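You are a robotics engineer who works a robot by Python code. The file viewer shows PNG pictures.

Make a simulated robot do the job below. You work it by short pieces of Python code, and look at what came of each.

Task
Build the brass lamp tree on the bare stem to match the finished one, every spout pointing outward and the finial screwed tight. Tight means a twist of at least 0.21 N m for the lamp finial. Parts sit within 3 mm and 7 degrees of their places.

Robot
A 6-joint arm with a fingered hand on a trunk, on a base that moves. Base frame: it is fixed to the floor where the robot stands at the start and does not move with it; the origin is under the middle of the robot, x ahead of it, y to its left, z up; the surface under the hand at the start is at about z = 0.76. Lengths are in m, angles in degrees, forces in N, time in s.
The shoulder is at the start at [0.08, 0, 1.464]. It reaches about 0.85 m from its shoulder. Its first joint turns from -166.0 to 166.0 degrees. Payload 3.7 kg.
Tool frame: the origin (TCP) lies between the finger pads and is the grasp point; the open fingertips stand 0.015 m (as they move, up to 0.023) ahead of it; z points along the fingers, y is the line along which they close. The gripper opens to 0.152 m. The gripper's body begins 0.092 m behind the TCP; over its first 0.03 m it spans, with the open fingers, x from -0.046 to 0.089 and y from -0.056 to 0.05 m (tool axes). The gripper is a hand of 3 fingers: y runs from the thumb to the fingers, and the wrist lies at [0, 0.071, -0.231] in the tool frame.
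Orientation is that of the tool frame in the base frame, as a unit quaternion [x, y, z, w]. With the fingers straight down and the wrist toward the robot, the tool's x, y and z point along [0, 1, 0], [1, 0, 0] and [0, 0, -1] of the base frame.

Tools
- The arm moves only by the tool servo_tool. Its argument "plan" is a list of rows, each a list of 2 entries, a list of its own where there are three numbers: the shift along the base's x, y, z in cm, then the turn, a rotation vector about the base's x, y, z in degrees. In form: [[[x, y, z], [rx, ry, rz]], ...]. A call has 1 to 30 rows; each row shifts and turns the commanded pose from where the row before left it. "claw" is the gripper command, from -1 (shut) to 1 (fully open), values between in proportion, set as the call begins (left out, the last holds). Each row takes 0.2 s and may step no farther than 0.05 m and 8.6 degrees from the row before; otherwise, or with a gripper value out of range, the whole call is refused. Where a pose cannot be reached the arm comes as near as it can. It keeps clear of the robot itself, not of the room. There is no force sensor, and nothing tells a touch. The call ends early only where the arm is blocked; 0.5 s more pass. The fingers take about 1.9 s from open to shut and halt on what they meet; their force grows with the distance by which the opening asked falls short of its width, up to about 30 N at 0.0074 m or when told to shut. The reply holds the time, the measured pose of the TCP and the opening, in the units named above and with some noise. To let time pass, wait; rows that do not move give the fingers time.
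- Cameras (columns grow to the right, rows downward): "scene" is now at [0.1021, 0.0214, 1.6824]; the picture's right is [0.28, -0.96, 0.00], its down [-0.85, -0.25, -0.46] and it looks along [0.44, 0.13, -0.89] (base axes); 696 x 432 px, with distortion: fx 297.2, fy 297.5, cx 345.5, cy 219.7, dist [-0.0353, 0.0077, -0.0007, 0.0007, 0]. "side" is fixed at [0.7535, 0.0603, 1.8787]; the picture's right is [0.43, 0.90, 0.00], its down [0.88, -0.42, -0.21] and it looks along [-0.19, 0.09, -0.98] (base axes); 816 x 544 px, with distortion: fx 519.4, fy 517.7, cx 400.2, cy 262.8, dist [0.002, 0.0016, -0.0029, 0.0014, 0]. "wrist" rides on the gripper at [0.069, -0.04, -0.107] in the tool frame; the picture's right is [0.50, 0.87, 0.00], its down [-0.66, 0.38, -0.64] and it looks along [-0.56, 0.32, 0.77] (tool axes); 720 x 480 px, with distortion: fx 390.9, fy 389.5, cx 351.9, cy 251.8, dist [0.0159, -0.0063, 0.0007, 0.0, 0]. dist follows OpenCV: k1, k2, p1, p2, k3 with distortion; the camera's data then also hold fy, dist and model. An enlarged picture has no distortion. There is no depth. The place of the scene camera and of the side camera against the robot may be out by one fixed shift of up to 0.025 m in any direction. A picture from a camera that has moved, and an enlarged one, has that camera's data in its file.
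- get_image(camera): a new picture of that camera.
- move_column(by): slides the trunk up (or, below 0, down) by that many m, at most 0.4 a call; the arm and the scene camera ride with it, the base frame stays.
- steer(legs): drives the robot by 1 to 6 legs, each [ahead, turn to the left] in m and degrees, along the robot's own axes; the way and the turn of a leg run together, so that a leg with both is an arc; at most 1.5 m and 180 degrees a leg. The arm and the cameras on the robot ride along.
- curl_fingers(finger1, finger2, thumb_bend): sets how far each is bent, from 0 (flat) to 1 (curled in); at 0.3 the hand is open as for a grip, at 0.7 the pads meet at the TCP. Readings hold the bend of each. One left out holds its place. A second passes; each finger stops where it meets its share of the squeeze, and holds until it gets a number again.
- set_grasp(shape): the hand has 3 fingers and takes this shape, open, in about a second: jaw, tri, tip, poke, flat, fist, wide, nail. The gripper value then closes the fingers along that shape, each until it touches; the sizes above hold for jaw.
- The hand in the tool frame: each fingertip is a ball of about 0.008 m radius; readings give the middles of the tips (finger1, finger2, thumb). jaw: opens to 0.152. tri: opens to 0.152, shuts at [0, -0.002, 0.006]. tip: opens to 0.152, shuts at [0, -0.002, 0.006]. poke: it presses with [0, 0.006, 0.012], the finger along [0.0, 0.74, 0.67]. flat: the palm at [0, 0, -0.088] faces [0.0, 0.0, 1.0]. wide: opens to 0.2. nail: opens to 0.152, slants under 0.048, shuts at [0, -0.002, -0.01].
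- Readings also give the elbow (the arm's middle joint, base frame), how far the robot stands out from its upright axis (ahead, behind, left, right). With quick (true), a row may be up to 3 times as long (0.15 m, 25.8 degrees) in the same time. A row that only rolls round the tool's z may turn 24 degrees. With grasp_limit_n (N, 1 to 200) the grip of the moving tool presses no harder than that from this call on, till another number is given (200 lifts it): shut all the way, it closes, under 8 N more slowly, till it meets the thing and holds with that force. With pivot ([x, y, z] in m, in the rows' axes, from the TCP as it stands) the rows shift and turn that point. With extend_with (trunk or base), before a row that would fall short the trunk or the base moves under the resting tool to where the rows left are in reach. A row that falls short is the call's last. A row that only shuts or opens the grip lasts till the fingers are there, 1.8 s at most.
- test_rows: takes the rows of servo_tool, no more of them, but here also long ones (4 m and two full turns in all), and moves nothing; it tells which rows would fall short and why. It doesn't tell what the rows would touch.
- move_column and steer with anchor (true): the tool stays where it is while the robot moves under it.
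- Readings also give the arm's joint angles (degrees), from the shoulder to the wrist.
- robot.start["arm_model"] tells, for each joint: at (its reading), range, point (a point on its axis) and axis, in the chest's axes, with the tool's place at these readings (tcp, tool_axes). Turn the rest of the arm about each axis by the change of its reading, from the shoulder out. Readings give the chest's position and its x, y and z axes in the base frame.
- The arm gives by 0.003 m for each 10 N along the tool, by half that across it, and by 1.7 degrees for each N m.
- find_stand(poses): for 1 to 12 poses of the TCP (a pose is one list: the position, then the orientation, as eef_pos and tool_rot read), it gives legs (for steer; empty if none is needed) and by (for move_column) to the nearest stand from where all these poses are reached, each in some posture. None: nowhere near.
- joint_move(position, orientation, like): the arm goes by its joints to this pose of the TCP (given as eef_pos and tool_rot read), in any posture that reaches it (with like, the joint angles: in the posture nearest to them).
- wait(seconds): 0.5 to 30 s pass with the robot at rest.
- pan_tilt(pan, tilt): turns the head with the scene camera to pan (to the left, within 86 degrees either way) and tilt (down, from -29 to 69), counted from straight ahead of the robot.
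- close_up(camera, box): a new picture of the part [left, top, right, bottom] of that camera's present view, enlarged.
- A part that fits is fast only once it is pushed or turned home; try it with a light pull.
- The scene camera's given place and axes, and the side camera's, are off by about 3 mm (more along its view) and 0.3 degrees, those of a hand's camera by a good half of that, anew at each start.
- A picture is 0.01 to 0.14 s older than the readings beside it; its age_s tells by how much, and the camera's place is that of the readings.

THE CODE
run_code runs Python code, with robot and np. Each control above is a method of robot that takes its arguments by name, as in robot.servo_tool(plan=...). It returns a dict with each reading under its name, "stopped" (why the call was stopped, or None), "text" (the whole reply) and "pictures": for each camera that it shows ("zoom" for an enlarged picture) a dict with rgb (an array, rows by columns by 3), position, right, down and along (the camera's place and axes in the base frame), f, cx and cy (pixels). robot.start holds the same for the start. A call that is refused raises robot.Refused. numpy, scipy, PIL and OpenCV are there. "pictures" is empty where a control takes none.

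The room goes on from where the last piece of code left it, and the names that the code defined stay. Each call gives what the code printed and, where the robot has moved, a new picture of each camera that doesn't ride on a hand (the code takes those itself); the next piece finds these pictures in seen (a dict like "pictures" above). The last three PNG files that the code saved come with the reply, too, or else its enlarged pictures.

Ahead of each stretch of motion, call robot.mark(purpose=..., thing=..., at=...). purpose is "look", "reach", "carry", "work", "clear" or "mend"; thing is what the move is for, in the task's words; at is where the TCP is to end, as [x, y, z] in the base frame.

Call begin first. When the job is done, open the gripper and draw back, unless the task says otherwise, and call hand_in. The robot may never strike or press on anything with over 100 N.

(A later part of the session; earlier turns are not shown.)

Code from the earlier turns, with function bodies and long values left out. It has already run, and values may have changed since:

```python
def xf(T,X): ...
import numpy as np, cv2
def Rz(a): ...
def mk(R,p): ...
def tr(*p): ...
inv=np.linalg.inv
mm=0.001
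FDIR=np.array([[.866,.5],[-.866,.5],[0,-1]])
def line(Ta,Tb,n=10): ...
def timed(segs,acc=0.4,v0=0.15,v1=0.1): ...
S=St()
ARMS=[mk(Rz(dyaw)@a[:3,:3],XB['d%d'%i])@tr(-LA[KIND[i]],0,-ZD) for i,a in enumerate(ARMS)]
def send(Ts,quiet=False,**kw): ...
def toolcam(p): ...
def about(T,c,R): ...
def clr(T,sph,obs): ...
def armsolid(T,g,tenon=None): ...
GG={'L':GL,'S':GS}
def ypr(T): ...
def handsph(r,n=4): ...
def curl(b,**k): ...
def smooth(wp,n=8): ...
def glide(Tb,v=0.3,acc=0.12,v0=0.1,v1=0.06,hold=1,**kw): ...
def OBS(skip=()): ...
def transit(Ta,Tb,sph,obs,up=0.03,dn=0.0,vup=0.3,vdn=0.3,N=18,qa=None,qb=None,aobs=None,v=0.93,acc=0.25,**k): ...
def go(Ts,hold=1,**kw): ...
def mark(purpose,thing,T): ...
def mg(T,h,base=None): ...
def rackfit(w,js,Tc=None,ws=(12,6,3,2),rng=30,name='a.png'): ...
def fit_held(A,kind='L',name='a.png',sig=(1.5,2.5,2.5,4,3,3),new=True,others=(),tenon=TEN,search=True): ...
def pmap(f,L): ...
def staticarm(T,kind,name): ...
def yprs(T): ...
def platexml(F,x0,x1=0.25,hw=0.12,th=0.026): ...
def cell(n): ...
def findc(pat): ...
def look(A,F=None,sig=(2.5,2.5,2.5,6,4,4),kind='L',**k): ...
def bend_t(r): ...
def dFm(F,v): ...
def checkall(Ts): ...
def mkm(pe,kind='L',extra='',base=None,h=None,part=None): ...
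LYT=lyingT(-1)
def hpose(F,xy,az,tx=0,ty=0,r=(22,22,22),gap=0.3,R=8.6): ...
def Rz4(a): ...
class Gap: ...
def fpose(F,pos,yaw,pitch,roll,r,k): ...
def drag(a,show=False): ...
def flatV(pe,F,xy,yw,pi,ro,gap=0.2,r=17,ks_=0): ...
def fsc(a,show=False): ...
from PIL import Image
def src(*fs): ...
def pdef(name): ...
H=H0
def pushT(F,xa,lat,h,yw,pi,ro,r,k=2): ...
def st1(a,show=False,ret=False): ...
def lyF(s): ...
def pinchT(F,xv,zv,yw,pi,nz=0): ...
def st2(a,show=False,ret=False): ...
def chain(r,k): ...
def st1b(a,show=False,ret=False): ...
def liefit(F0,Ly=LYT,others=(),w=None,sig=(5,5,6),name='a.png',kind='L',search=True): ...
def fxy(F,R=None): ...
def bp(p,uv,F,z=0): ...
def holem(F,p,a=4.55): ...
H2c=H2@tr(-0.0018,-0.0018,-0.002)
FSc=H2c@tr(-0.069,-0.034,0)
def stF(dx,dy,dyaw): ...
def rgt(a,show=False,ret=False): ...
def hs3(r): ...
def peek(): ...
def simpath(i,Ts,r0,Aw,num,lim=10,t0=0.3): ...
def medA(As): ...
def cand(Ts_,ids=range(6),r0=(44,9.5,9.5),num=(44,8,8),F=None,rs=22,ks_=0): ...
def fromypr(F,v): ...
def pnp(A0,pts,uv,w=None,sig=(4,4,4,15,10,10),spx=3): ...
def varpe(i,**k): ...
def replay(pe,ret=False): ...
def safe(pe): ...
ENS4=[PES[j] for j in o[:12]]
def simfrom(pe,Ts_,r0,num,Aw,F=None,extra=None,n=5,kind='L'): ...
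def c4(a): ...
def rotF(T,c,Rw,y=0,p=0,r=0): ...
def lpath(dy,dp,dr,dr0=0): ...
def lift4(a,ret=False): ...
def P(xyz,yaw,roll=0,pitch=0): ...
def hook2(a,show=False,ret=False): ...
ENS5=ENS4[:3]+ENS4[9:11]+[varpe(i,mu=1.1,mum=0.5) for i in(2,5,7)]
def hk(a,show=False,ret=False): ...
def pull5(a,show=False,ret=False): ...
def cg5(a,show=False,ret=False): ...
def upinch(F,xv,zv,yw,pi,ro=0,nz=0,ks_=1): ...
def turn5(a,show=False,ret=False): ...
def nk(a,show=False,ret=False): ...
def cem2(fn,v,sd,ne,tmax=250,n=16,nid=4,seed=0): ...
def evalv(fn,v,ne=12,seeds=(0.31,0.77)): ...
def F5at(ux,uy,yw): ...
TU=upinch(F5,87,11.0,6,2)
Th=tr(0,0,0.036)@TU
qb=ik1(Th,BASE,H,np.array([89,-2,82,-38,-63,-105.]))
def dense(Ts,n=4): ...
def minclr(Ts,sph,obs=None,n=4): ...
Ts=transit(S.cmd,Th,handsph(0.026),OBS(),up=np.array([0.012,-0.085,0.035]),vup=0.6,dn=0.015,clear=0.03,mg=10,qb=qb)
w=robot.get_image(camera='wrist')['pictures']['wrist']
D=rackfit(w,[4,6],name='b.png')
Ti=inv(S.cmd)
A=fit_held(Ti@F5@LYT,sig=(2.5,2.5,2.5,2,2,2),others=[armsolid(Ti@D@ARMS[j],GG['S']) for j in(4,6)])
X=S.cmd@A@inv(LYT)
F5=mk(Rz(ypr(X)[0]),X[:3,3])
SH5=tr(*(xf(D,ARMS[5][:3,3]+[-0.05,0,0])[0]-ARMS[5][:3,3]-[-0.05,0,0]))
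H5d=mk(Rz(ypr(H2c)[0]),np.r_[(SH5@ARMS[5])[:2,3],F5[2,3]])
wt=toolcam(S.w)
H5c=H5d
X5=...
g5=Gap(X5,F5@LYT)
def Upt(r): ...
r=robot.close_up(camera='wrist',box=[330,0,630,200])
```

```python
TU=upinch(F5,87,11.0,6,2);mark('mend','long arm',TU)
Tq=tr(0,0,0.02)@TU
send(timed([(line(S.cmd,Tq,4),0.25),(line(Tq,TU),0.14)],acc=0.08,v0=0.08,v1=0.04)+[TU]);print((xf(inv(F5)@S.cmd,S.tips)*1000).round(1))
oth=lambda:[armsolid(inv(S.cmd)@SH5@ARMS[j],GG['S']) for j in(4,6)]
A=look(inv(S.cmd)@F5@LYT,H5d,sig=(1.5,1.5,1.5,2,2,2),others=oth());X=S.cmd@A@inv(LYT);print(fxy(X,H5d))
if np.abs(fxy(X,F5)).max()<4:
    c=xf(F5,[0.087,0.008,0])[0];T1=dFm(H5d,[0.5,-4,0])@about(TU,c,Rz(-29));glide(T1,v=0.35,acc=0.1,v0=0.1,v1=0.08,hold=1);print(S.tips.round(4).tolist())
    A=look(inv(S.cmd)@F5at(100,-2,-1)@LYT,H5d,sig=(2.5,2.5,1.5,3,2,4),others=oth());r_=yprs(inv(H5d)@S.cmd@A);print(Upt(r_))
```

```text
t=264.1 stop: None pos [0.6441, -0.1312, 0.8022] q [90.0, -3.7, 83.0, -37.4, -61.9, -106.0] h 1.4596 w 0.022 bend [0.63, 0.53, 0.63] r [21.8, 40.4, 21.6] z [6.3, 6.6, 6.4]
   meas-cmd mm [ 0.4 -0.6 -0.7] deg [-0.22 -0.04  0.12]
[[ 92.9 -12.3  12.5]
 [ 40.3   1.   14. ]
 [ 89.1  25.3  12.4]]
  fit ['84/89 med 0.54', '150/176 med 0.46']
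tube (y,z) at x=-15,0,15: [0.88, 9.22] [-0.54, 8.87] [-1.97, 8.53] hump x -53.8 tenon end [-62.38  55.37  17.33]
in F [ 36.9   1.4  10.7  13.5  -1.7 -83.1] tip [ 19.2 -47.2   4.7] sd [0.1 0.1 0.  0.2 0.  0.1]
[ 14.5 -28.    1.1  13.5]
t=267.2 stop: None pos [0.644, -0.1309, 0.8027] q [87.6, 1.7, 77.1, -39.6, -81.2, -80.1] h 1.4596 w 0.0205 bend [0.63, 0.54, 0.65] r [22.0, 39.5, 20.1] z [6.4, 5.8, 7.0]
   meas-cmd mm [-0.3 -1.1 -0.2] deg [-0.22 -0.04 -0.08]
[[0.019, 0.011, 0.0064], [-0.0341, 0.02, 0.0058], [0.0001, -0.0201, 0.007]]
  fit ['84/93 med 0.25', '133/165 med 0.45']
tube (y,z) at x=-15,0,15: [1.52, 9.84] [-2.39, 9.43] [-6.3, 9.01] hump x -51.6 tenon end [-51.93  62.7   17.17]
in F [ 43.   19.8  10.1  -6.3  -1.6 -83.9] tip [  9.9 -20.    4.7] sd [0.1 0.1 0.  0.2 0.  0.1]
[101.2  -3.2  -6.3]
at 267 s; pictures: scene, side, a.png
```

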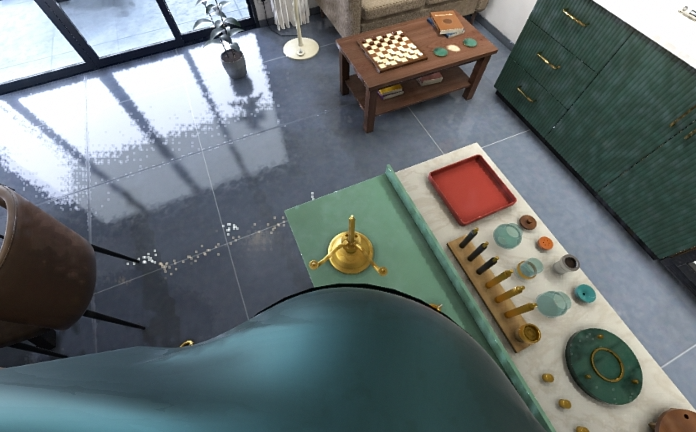

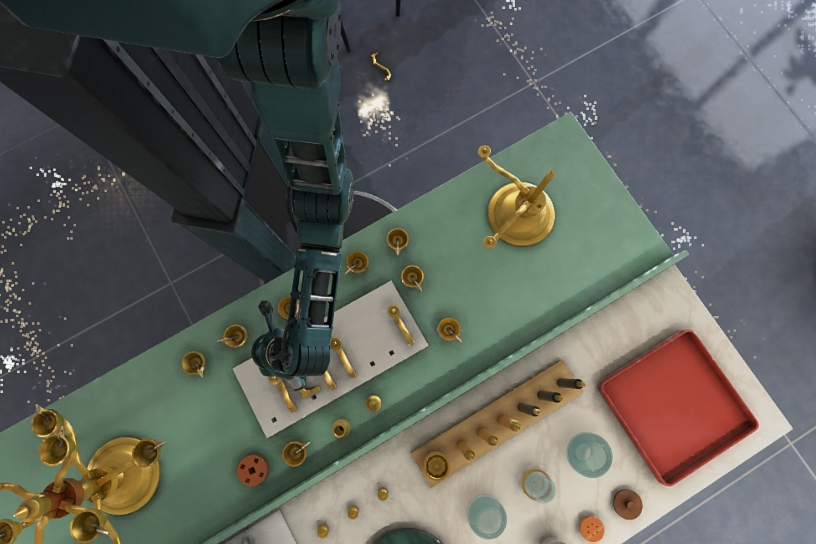

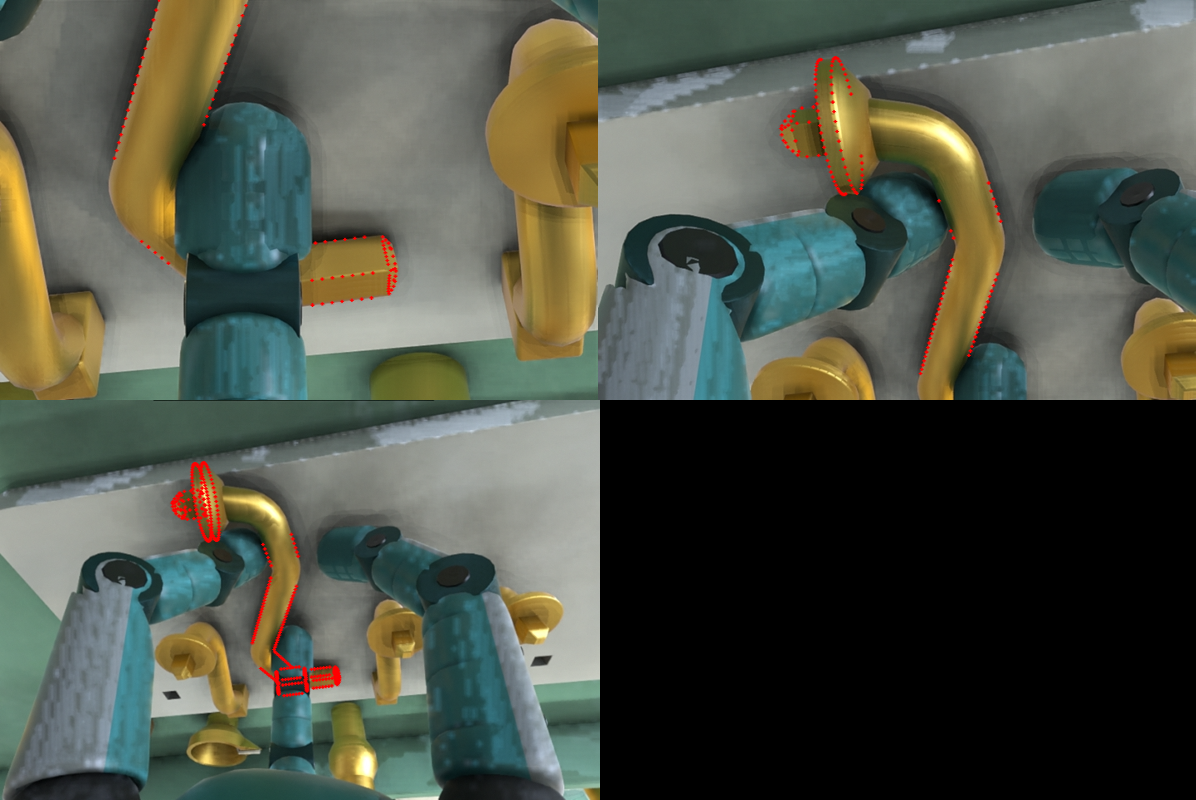

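```python
X=S.cmd@A@inv(LYT);F5n=mk(Rz(ypr(X)[0]),np.r_[X[:2,3],H5d[2,3]+0.0008]);print(fxy(F5n,H5d),fxy(X,H5d));print((xf(inv(F5n)@S.cmd,S.tips)*1000).round(1))
NKv=(103,8.5,122,-2,-3)
TN=hpose(F5n,NKv[:2],*NKv[2:],r=(16,16,16),R=8.6,gap=1.2);print(mg(TN,H),mg(tr(0,0,0.06)@TN,H),(xf(inv(F5n)@TN,np.c_[FDIR*21,[6.2]*3]*mm)*1000).round(1))
def thumbat(xy,az,tx,ty,gap,r=21): return hpose(F5n,np.array(xy)-r*np.array([np.cos(np.radians(az)),np.sin(np.radians(az))]),az,tx,ty,r=(21,21,21),R=8.6,gap=gap)
Ta=thumbat((88.5,25),78,0,0,5);Tb=thumbat((90,26),100,-1,-1.5,5)
print([g5(T,[22,40,21],('n4','n6','part'),Aw=F5n@LYT) for T in line(S.cmd,Ta,3)])
print([g5(Ta,[21,r_,21],('n4','n6','part'),Aw=F5n@LYT) for r_ in(34,27,21)])
print([g5(T,[21,21,21],('n4','n6','part'),Aw=F5n@LYT) for T in smooth([Ta,Tb,tr(0,0,0.002)@TN],4)+[TN]])
```

```text
[11.9 -0.4  0.8 -6.3] [11.9 -0.4  0.8 -6.3]
[[ 88.  -14.8  11.6]
 [ 38.6   6.4  13.9]
 [ 89.   21.5  11. ]]
13 9 [[124.    9.3  11.8]
 [ 93.2 -10.   10.8]
 [ 91.9  26.3   9.5]]
[{'part': -1.8, 'n4': 11.8, 'n6': 24.3}, {'part': 1.2, 'n4': 17.7, 'n6': 22.2}, {'part': 2.3, 'n4': 23.0, 'n6': 20.0}, {'part': 3.4, 'n4': 16.9, 'n6': 17.5}]
[{'part': 3.4, 'n4': 15.2, 'n6': 17.5}, {'part': 2.3, 'n4': 13.8, 'n6': 17.5}, {'part': -1.3, 'n4': 13.1, 'n6': 17.5}]
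[{'part': -1.3, 'n4': 13.1, 'n6': 17.5}, {'part': -0.4, 'n4': 8.6, 'n6': 16.3}, {'part': 0.2, 'n4': 4.1, 'n6': 15.0}, {'part': 0.6, 'n4': -0.2, 'n6': 13.6}, {'part': 0.4, 'n4': -3.8, 'n6': 12.2}, {'part': 0.5, 'n4': -5.9, 'n6': 10.9}, {'part': 0.8, 'n4': -5.8, 'n6': 9.4}, {'part': 0.8, 'n4': -3.8, 'n6': 7.9}, {'part': 0.7, 'n4': -0.3, 'n6': 6.5}, {'part': 0.7, 'n4': -1.0, 'n6': 5.4}]
at 267 s; pictures: none, as the robot has not moved
```

```python
TN=hpose(F5n,(103.3,9),122,-2,-3,r=(16,16,16),R=8.6,gap=1.2)
P1=thumbat((88,25),62,0,0,9);P2=thumbat((88.5,26),78,0,0,17);P3=thumbat((90.5,26.5),104,-1,-2,17);P4=tr(0,0,0.012)@TN
pa=smooth([S.cmd,P1,P2],4);pb=smooth([P2,P3,P4],4)
f=lambda T,r:g5(T,r,('n4','n6','part'),Aw=F5n@LYT)
print([list(f(T,[22,40,21]).values()) for T in pa]);print([list(f(T,[21,18.5,21]).values()) for T in pb+line(P4,TN,3)[1:]])
if min(min(f(T,[22,40,21]).values()) for T in pa[2:])>0 and min(min(f(T,[21,18.5,21]).values()) for T in pb)>0:
    mark('mend','long arm',TN)
    send(timed([(pa,0.45)],acc=0.15,v0=0.1,v1=0.15))
    curl([bend_t(21),bend_t(18.5),bend_t(21)])
    send(timed([(pb,0.55)],acc=0.15,v0=0.15,v1=0.06)+[P4]);print(S.tips.round(4).tolist())
    A=look(inv(S.cmd)@F5n@LYT,H5d,sig=(2,2,1.5,3,2,3),others=oth());X=S.cmd@A@inv(LYT);print(fxy(X,H5d))
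```

```text
[[-1.8, 11.8, 24.3], [-0.9, 12.9, 22.3], [0.7, 14.2, 20.7], [2.9, 15.6, 19.4], [5.1, 17.3, 18.6], [5.8, 19.3, 18.1], [6.1, 21.3, 18.0], [6.2, 18.5, 18.1], [6.0, 15.0, 18.4]]
[[3.0, 13.9, 18.4], [3.5, 10.4, 17.9], [3.9, 7.1, 17.3], [4.2, 4.2, 16.8], [4.3, 2.1, 16.3], [4.7, 1.3, 15.8], [4.5, 1.5, 15.1], [3.6, 3.0, 13.8], [2.7, 5.8, 12.2], [1.8, 4.2, 10.0], [0.7, 2.7, 7.7], [0.7, 1.2, 5.6]]
t=269.2 stop: None pos [0.6372, -0.1299, 0.8159] q [88.4, -2.6, 84.6, -39.5, -71.4, -100.4] h 1.4596 w 0.0224 bend [0.63, 0.53, 0.63] r [22.0, 40.2, 22.2] z [6.4, 6.3, 6.5]
   meas-cmd mm [-1.3  0.4 -0.5] deg [0.38 0.3  0.05]
t=270.4 stop: None pos [0.6372, -0.1298, 0.8159] q [88.4, -2.6, 84.6, -39.5, -71.5, -100.3] h 1.4596 w 0.0225 bend [0.63, 0.63, 0.63] r [22.0, 20.6, 22.2] z [6.4, 6.9, 6.5]
[[0.019, 0.011, 0.0064], [-0.018, 0.01, 0.0069], [-0.0006, -0.0222, 0.0065]]
t=273.1 stop: None pos [0.6196, -0.1325, 0.8123] q [100.0, -8.6, 90.7, -13.6, -47.1, -159.6] h 1.4596 w 0.0225 bend [0.63, 0.65, 0.63] r [22.0, 18.1, 22.2] z [6.4, 6.3, 6.5]
   meas-cmd mm [ 0.1  0.8 -1.2] deg [-0.17 -0.02 -0.31]
[[0.019, 0.011, 0.0064], [-0.0154, 0.0096, 0.0063], [-0.0006, -0.0222, 0.0065]]
  fit ['39/54 med 0.34', '142/156 med 0.24']
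tube (y,z) at x=-15,0,15: [-3.64, 18.69] [14.69, 20.15] [33.02, 21.6] hump x -54.7 tenon end [-102.04  -31.38   20.76]
in F [ 44.2  20.   10.5  -6.7  -2.1 -83.5] tip [ 10.9 -19.5   4.5] sd [0.1 0.1 0.1 0.1 0.  0.1]
[13.1  0.1  0.9 -6.7]
at 273 s; pictures: scene, side, a.png
```

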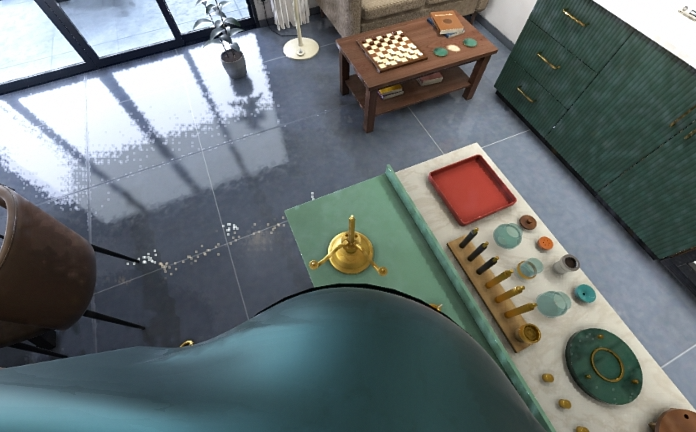

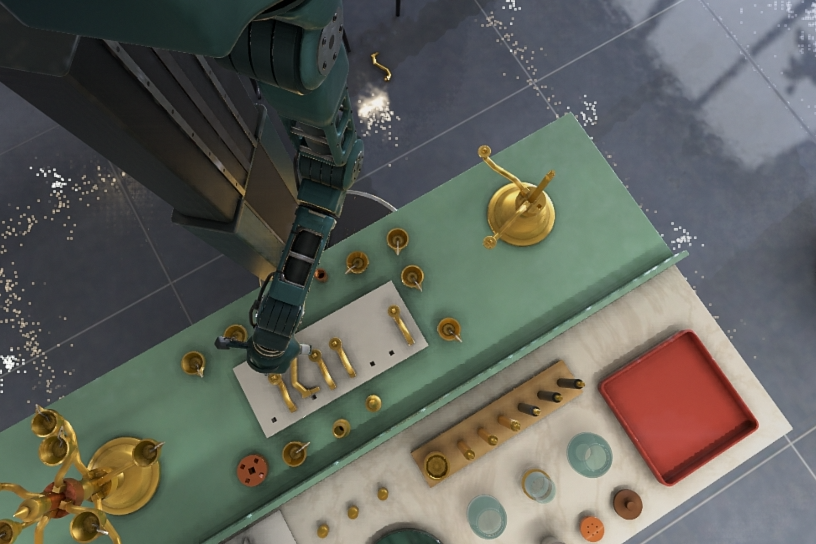

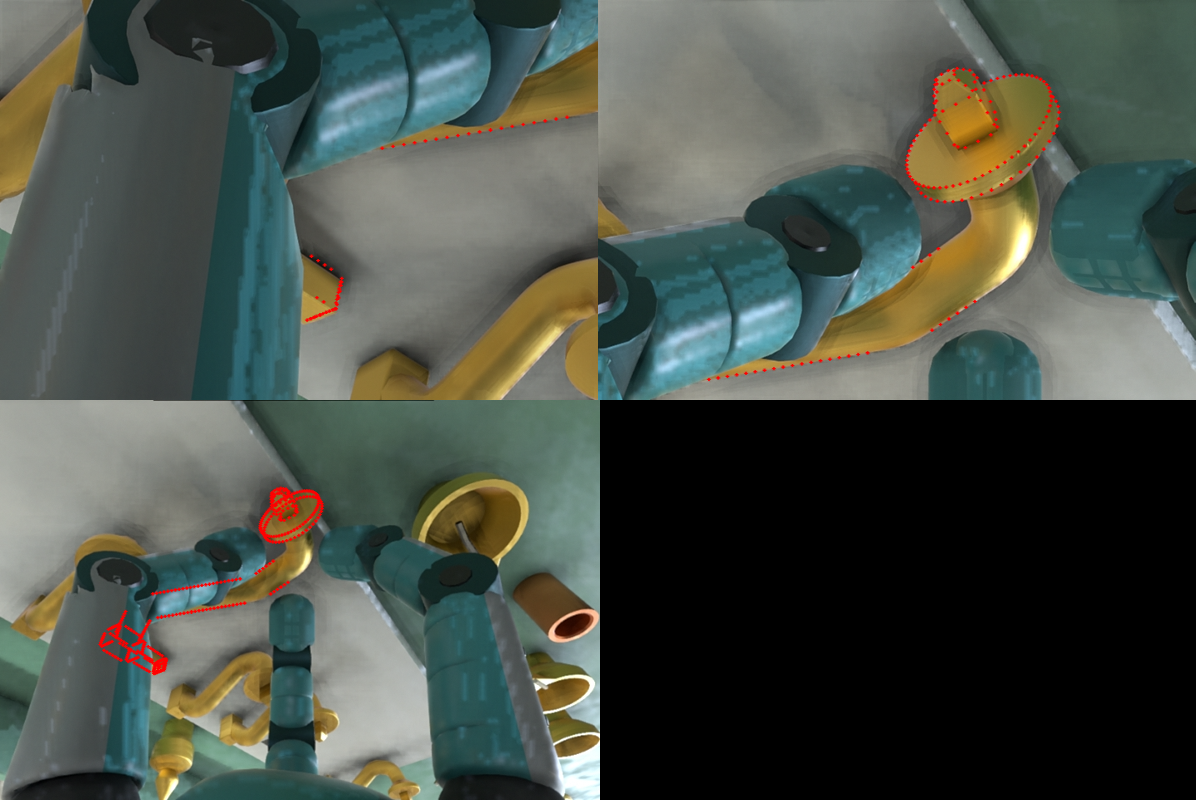

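```python
F5n=mk(Rz(ypr(X)[0]),np.r_[(xf(X,[0.1,0.01,0])[0]-Rz(ypr(X)[0])@[0.1,0.01,0])]);print(fxy(F5n,H5d))
TN=hpose(F5n,(103.3,8.8),122,-2,-3,r=(16,16,16),R=8.6,gap=1.0)
glide(TN,v=0.12,acc=0.08,v0=0.06,v1=0.04,hold=1)
A=look(inv(S.cmd)@F5n@LYT,H5d,sig=(1,1,1,2,2,2),others=oth(),search=False);X=S.cmd@A@inv(LYT);print(fxy(X,F5n));print((xf(inv(X)@S.cmd,S.tips)*1000).round(1))
```

```text
[13.1  0.1  1.5 -6.7]
t=274.4 stop: None pos [0.6178, -0.1332, 0.8031] q [100.1, -8.4, 88.2, -14.2, -44.7, -158.8] h 1.4596 w 0.0224 bend [0.63, 0.65, 0.63] r [22.0, 18.1, 21.1] z [6.4, 6.3, 6.3]
   meas-cmd mm [-0.5 -0.2  1.1] deg [-0.36 -0.19  0.09]
  fit ['31/34 med 0.19', '149/161 med 0.26']
tube (y,z) at x=-15,0,15: [-3.13, 8.35] [15.49, 9.8] [34.1, 11.26] hump x -55.0 tenon end [-102.51  -32.39   10.42]
in F [ 44.5  20.9   9.3  -7.5  -2.2 -83.5] tip [ 10.5 -18.1   3.3] sd [0.1 0.1 0.1 0.1 0.  0.1]
[-0.2  1.4 -1.9 -0.8]
[[125.4  10.1  12.4]
 [ 95.7  -7.4  11.9]
 [ 91.7  26.5  10.2]]
at 274 s; pictures: scene, side, a.png
```

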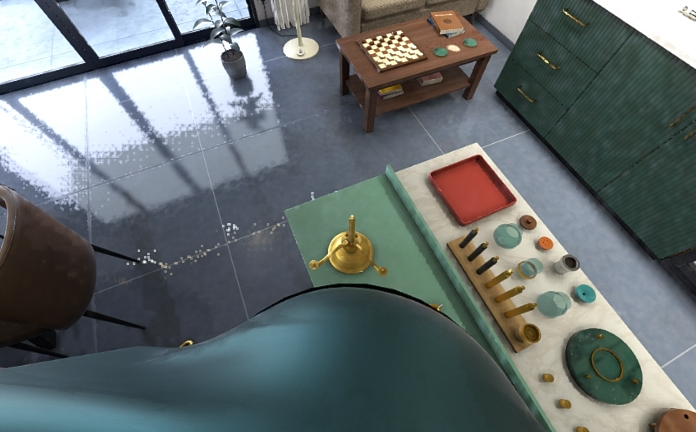

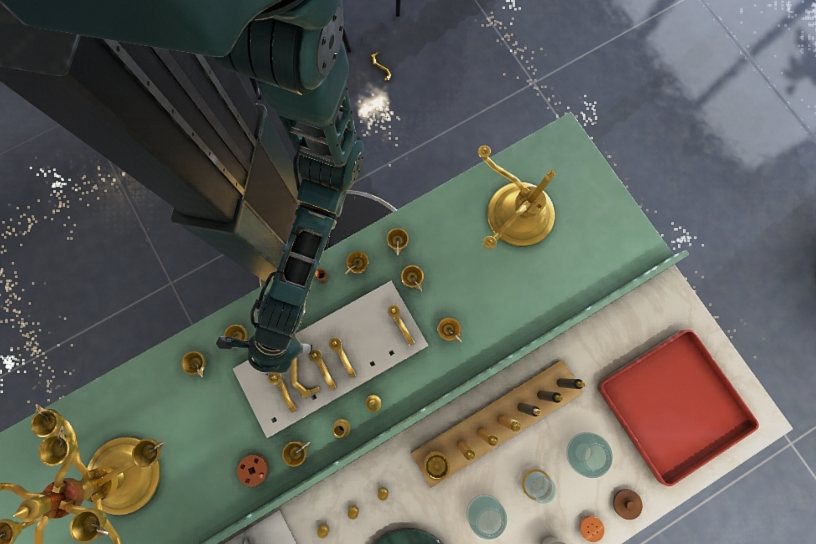

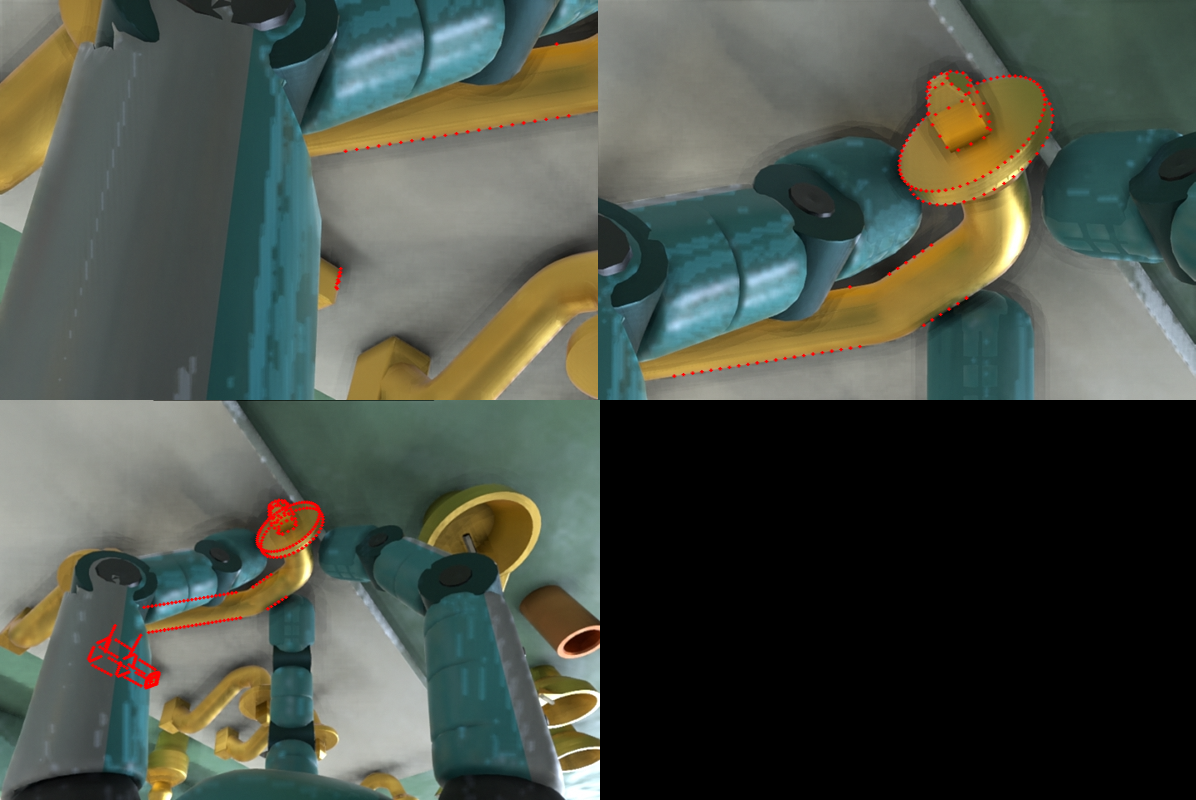

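```python
send(line(S.cmd,tr(0,0,-0.0009)@S.cmd,1),quiet=True)
curl([bend_t(11.5)]*3)
A=look(A,H5d,sig=(2,2,2,5,3,5),others=oth());X=S.cmd@A@inv(LYT);print(fxy(X,F5n));print((xf(inv(X)@S.cmd,S.tips)*1000).round(1))
```

```text
t=276.3 stop: None pos [0.6186, -0.1355, 0.8039] q [100.1, -8.4, 88.5, -14.3, -44.5, -158.8] h 1.4600 w 0.0117 bend [0.68, 0.69, 0.67] r [12.3, 10.8, 18.1] z [6.4, 6.1, 8.2]
[[0.0106, 0.0062, 0.0064], [-0.0092, 0.0056, 0.0061], [-0.0004, -0.0181, 0.0082]]
  fit ['19/22 med 0.26', '126/142 med 0.24']
tube (y,z) at x=-15,0,15: [-4.22, 9.09] [13.53, 9.74] [31.29, 10.39] hump x -57.8 tenon end [-104.88  -33.03   11.16]
in F [ 41.1  21.5   5.5  -6.1  -3.  -86.8] tip [  8.2 -18.5   1.6] sd [0.1 0.3 0.3 0.1 0.2 0.2]
[-2.9  0.4 -4.7  0.6]
[[118.8   7.1  12.6]
 [101.6  -2.8  12.3]
 [ 96.8  22.1  10.3]]
at 276 s; pictures: scene, side, a.png
```

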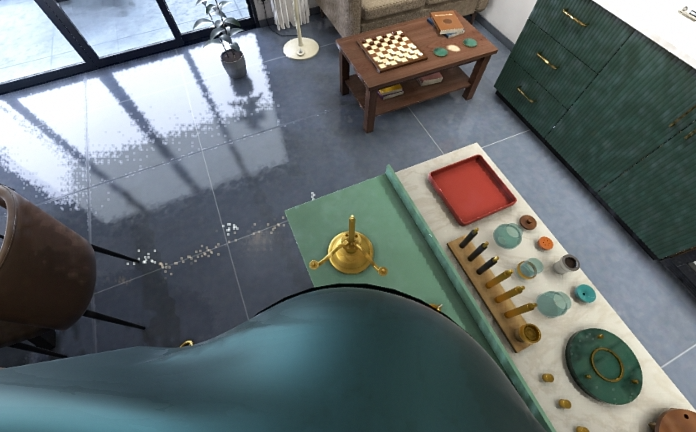

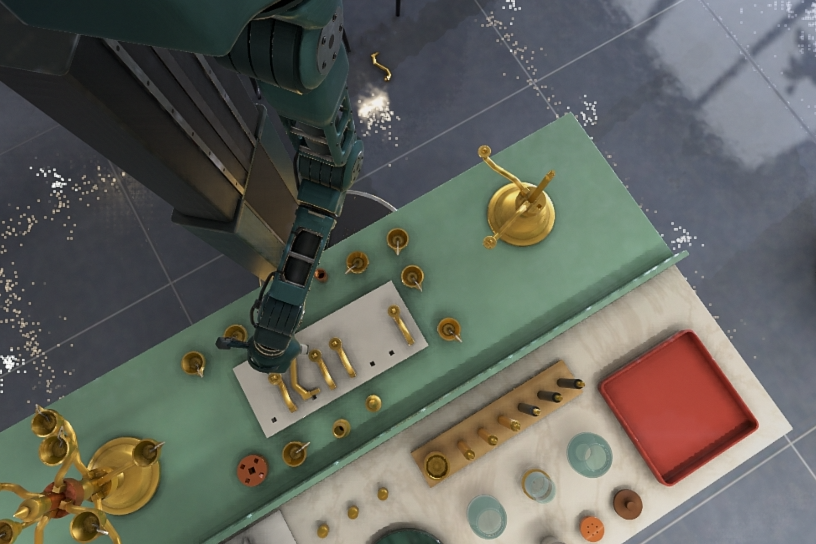

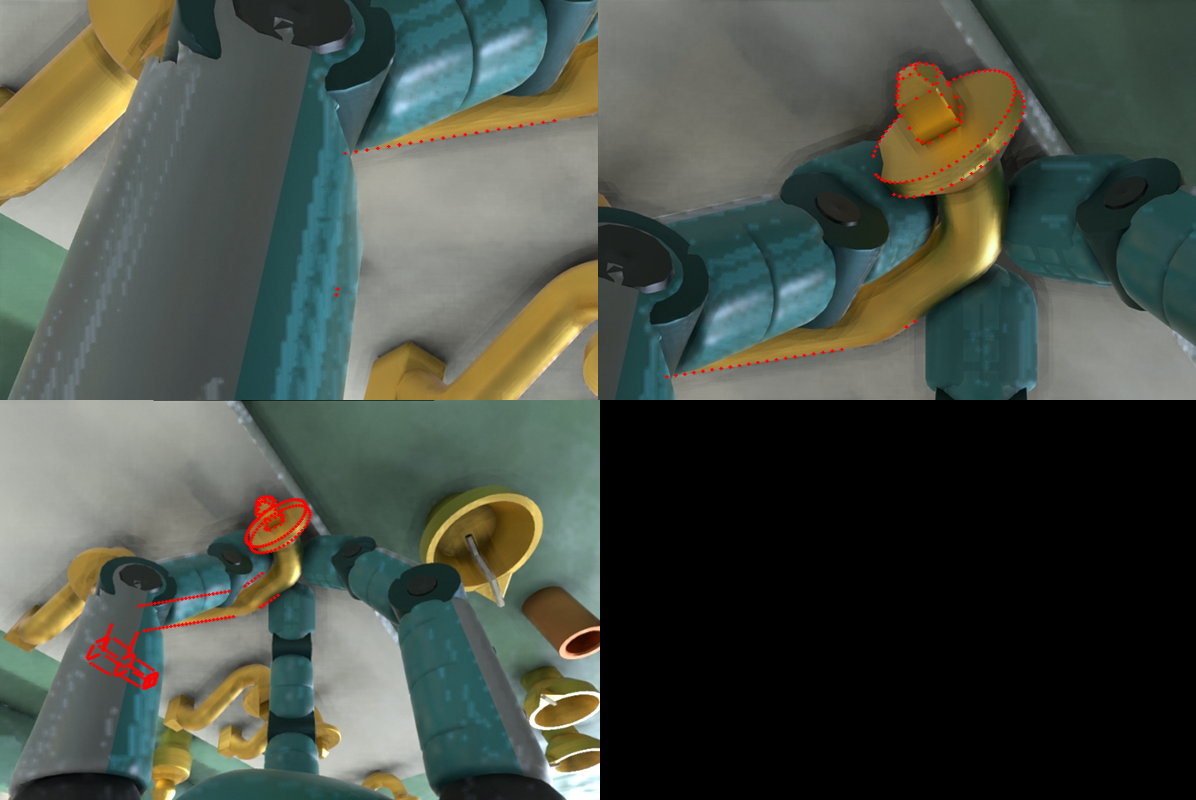

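```python
mark('mend','long arm',tr(0,0,0.06)@S.cmd)
Tl=tr(0,0,0.014)@S.cmd
send(line(S.cmd,tr(0,0,0.004)@S.cmd,3)+line(tr(0,0,0.004)@S.cmd,Tl,4)[1:]+[Tl]*2);print(S.tips.round(4).tolist())
A=look(A,H5d,sig=(2,2,2,6,5,5),others=oth());X=S.cmd@A@inv(LYT);print((xf(inv(X)@S.cmd,S.tips)*1000).round(1))
```

```text
t=278.5 stop: None pos [0.6204, -0.1324, 0.8154] q [100.0, -8.8, 91.3, -13.4, -47.7, -159.8] h 1.4612 w 0.0076 bend [0.68, 0.67, 0.7] r [12.3, 13.0, 13.0] z [6.4, 6.7, 9.7]
   meas-cmd mm [2.1 0.6 0.3] deg [-0.06  0.01  0.08]
[[0.0106, 0.0062, 0.0064], [-0.0107, 0.0074, 0.0067], [-0.0007, -0.013, 0.0097]]
  fit ['0/0 med -1.00', '110/124 med 0.21']
tube (y,z) at x=-15,0,15: [0.35, 20.15] [19.84, 22.23] [39.32, 24.3] hump x -57.4 tenon end [-105.43  -35.41   19.54]
in F [ 42.   21.3  12.4  -8.8  -0.8 -83.4] tip [  7.  -17.    7.1] sd [0.1 0.8 0.4 0.2 0.2 0.5]
[[118.3  11.7  24.1]
 [101.3  -1.2  23.1]
 [ 98.4  21.1  18.9]]
at 278 s; pictures: scene, side, a.png
```

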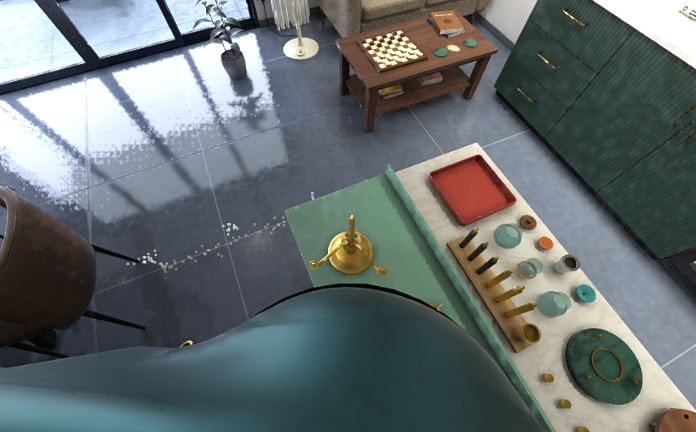

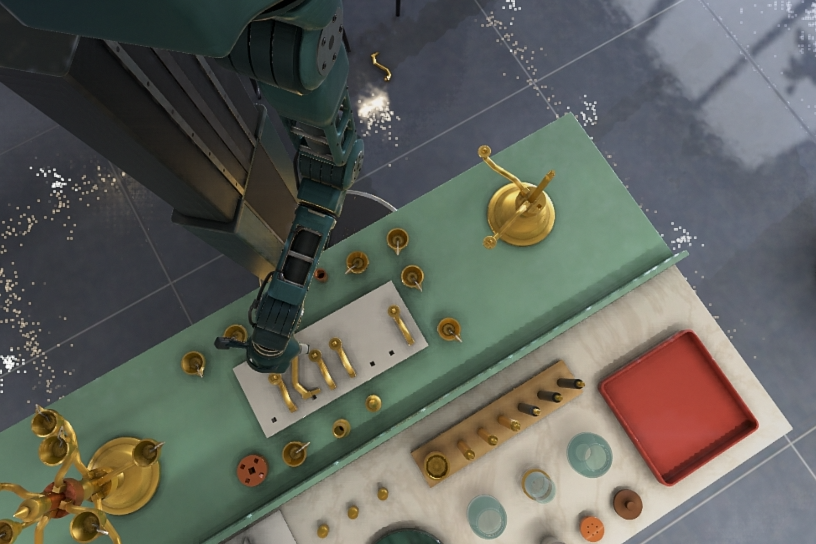

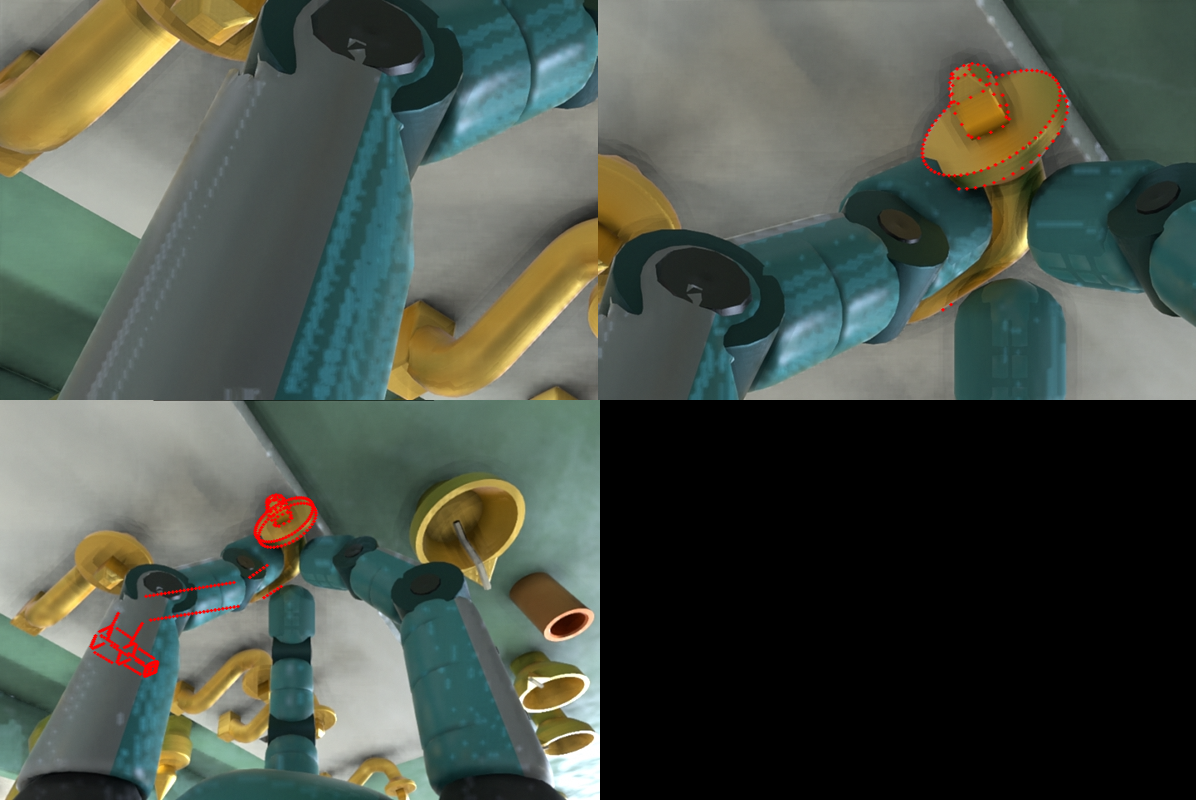

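```python
print(len(S.log))
prev=None
for i,l in enumerate(S.log):
    t=np.array(l['fingertips']);r_=(np.hypot(t[:,0],t[:,1])*1000).round(0);z=(t[:,2]*1000).round(1)
    if prev is None or np.abs(r_-prev[0]).max()>2 or np.abs(z-prev[1]).max()>1.2: print(i,round(l['clock']),r_.astype(int).tolist(),z.tolist(),l['bend'])
    prev=(r_,z)
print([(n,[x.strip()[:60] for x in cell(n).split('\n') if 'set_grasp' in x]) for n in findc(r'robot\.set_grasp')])
```

```text
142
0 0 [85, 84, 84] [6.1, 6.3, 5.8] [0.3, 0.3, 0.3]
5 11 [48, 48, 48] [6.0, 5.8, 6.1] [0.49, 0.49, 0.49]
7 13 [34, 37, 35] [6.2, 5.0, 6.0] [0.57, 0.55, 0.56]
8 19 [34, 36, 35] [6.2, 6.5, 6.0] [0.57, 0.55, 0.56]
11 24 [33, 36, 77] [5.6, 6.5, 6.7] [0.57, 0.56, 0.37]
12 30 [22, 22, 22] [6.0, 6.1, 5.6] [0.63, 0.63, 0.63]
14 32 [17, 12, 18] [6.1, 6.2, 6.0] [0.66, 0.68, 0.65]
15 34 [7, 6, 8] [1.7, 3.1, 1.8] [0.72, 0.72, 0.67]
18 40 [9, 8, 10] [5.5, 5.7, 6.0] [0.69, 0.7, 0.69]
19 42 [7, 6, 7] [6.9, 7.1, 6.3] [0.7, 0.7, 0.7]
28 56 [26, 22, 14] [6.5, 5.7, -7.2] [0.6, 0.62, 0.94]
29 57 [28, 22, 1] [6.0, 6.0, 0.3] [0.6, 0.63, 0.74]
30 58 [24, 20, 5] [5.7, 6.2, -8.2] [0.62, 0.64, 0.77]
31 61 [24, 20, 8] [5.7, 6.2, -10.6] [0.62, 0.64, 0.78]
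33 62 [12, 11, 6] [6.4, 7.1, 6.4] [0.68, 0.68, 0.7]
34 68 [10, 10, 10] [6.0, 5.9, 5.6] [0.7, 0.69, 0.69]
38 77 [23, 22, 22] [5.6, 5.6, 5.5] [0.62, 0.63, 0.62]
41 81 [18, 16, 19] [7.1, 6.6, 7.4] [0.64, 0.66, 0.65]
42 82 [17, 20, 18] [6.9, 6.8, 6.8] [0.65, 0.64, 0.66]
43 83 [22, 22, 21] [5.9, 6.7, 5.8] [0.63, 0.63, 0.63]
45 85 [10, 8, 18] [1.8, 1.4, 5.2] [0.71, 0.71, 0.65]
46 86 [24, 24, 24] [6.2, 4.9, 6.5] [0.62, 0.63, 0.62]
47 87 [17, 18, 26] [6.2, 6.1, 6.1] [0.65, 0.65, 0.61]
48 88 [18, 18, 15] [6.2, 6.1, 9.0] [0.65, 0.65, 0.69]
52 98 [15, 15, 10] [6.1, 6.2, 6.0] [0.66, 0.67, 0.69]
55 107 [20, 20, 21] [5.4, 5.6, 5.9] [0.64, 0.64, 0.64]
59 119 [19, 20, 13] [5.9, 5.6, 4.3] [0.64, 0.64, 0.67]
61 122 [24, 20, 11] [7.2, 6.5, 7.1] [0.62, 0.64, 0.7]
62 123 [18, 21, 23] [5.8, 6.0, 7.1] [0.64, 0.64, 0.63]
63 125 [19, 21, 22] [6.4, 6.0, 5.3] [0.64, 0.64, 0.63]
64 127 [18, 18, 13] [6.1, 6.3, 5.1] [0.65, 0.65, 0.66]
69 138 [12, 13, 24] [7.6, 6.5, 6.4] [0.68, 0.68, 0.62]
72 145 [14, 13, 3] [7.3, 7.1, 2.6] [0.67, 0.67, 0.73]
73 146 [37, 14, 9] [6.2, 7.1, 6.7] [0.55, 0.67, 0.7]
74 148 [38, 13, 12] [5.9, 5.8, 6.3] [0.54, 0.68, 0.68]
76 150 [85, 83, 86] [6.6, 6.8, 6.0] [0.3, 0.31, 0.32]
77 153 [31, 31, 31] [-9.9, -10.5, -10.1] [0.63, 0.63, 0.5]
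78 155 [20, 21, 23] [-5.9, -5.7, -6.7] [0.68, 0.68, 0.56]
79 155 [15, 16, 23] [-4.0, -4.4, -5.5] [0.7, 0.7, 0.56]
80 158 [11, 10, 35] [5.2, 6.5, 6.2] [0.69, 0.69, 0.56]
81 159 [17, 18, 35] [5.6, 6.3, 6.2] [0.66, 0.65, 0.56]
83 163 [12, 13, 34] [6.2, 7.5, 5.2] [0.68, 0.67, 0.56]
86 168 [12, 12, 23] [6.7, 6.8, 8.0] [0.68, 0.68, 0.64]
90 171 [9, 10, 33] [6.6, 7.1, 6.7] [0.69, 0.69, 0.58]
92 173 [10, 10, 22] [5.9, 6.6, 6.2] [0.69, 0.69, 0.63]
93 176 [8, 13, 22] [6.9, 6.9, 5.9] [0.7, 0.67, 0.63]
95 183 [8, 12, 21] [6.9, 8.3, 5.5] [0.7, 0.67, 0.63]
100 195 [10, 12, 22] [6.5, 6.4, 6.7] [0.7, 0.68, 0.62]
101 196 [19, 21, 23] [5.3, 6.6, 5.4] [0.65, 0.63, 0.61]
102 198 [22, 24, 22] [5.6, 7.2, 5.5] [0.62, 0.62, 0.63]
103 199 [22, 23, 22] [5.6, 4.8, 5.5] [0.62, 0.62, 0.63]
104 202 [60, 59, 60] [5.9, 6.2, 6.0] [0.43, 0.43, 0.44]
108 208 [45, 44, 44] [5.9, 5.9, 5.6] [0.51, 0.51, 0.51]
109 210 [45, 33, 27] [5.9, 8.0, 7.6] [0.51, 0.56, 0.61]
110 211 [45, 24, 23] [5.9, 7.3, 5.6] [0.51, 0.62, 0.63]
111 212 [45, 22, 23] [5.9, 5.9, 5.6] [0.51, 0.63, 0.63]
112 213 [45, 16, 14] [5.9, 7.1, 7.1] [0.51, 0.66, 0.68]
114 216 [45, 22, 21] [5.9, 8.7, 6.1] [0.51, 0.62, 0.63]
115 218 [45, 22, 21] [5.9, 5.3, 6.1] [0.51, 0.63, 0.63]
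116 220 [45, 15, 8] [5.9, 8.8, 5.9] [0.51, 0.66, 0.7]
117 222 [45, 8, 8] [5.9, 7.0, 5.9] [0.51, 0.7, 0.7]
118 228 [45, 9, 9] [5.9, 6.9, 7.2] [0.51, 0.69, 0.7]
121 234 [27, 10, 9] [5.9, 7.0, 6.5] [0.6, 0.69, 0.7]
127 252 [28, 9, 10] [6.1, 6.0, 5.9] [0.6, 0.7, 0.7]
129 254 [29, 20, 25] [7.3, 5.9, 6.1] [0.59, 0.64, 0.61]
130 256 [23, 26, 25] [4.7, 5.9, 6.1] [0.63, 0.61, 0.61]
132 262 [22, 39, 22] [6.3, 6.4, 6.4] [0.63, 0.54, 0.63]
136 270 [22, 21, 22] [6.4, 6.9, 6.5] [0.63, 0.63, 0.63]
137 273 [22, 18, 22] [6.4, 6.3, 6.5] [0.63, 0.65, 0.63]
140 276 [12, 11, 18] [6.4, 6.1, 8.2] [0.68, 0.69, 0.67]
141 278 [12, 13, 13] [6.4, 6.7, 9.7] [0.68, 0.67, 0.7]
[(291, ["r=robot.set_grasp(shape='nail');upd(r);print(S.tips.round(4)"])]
at 278 s; pictures: none, as the robot has not moved
```

```python
F5n=H5d@tr(0.0108,0.0012,0.0005)@Rz4(-8)
def cgT(F,xa,hz,tx=0,ty=0,daz=0,r=17.7):
    n=np.array([np.cos(np.radians(71.7)),np.sin(np.radians(71.7))]);c=np.array([xa,23.47-0.331*(xa-28.64)])-n*(r-13.3)
    return hpose(F,c,71.7+daz,tx,ty,r=(r,r,r),R=hz,gap=0)
for xa in(58,62,66,70):
    T=cgT(F5n,xa,9.5);print(xa,g5(T,[20.5]*3,('n4','n6','part'),Aw=F5n@LYT),mg(T,H),mg(tr(0,0,0.06)@T,H),[mg(tr(0,0,dz)@cgT(FSc,xa,9.5),H) for dz in(0,0.06)])
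m=mkm(ENS4[0]);print(m.body('part').ipos*1000,m.body('part').mass)
TC=cgT(F5n,64,8.5);Pa=tr(0,0,0.007)@S.cmd;Pb=tr(0,0,0.022)@TC
pa=smooth([S.cmd,Pa,tr(0,0,0.003)@line(Pa,Pb,2)[1],Pb],4);print([list(g5(T,[20.5]*3,('n4','n6','part'),Aw=F5n@LYT).values()) for T in pa+line(Pb,TC,4)[1:]])
```

```text
58 {'part': 0.1, 'n4': 2.7, 'n6': -5.8} 40 29 [25, 14]
62 {'part': 0.1, 'n4': 4.9, 'n6': -1.7} 40 29 [24, 13]
66 {'part': 0.1, 'n4': 7.4, 'n6': 2.4} 40 29 [24, 13]
70 {'part': 0.1, 'n4': 10.2, 'n6': 6.6} 40 29 [24, 13]
[60.8772 -0.     14.9169] [0.1195]
[[1.4, 5.5, 14.5], [5.4, 9.6, 18.3], [7.1, 8.3, 17.6], [9.2, 6.6, 16.1], [9.1, 5.8, 14.3], [8.6, 6.6, 12.5], [8.8, 8.7, 10.9], [9.2, 11.2, 9.6], [9.4, 14.0, 8.4], [9.4, 17.0, 7.2], [9.2, 16.3, 6.1], [8.8, 11.8, 5.1], [9.2, 7.2, 4.3], [5.2, 6.2, 3.0], [2.0, 5.8, 1.9], [0.2, 5.9, 1.0], [0.2, 6.1, 0.2]]
at 278 s; pictures: none, as the robot has not moved
```

```python
TC=cgT(F5n,67,8.5);Pa=tr(0,0,0.007)@S.cmd;Pb=tr(0,0,0.015)@TC
pa=smooth([S.cmd,Pa,tr(0,0,0.005)@line(Pa,Pb,2)[1],Pb],4);print([list(g5(T,[20.5]*3,('n4','n6','part'),Aw=F5n@LYT).values()) for T in pa])
mark('mend','long arm',TC)
curl([bend_t(20.5)]*3)
send(timed([(pa,0.55)],acc=0.15,v0=0.1,v1=0.06)+[Pb]);print(S.tips.round(4).tolist())
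A=look(inv(S.cmd)@F5n@LYT,H5d,sig=(2,2,1.5,3,2,3),others=oth());X=S.cmd@A@inv(LYT);print(fxy(X,H5d),ypr(X))
```

```text
[[1.4, 5.5, 14.5], [5.2, 9.3, 18.1], [6.4, 7.7, 17.4], [8.2, 5.8, 16.1], [8.2, 4.8, 14.5], [7.6, 5.5, 13.0], [7.8, 7.6, 11.7], [8.1, 9.9, 10.7], [7.8, 12.6, 9.5], [7.1, 15.5, 8.4], [6.2, 17.1, 7.3], [5.0, 12.5, 6.3], [4.2, 7.4, 5.6]]
t=279.6 stop: None pos [0.6203, -0.1322, 0.8152] q [100.0, -8.8, 91.3, -13.4, -47.7, -159.8] h 1.4612 w 0.0203 bend [0.64, 0.64, 0.64] r [20.1, 19.2, 21.8] z [5.7, 5.9, 6.5]
[[0.0176, 0.0097, 0.0057], [-0.0166, 0.0096, 0.0059], [-0.0004, -0.0218, 0.0065]]
t=282.9 stop: None pos [0.6589, -0.131, 0.8135] q [85.7, 1.9, 79.0, -40.7, -77.1, -91.0] h 1.4612 w 0.0198 bend [0.64, 0.64, 0.64] r [20.1, 19.2, 19.6] z [5.7, 5.9, 6.7]
   meas-cmd mm [ 0.8  0.7 -0.5] deg [-0.11  0.02  0.15]
[[0.0176, 0.0097, 0.0057], [-0.0166, 0.0096, 0.0059], [0.0005, -0.0196, 0.0067]]
  fit ['76/83 med 0.51', '203/225 med 0.30']
tube (y,z) at x=-15,0,15: [-3.67, 20.25] [-3.5, 20.35] [-3.33, 20.44] hump x -40.9 tenon end [-55.08  45.8   25.76]
in F [ 41.8  20.3  10.1  -8.7  -1.7 -83.6] tip [  7.  -18.1   4.4] sd [0.1 0.1 0.  0.2 0.  0.1]
[ 9.9  1.5  0.7 -8.6] [175.4   0.1   0.5]
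at 283 s; pictures: scene, side, a.png
```

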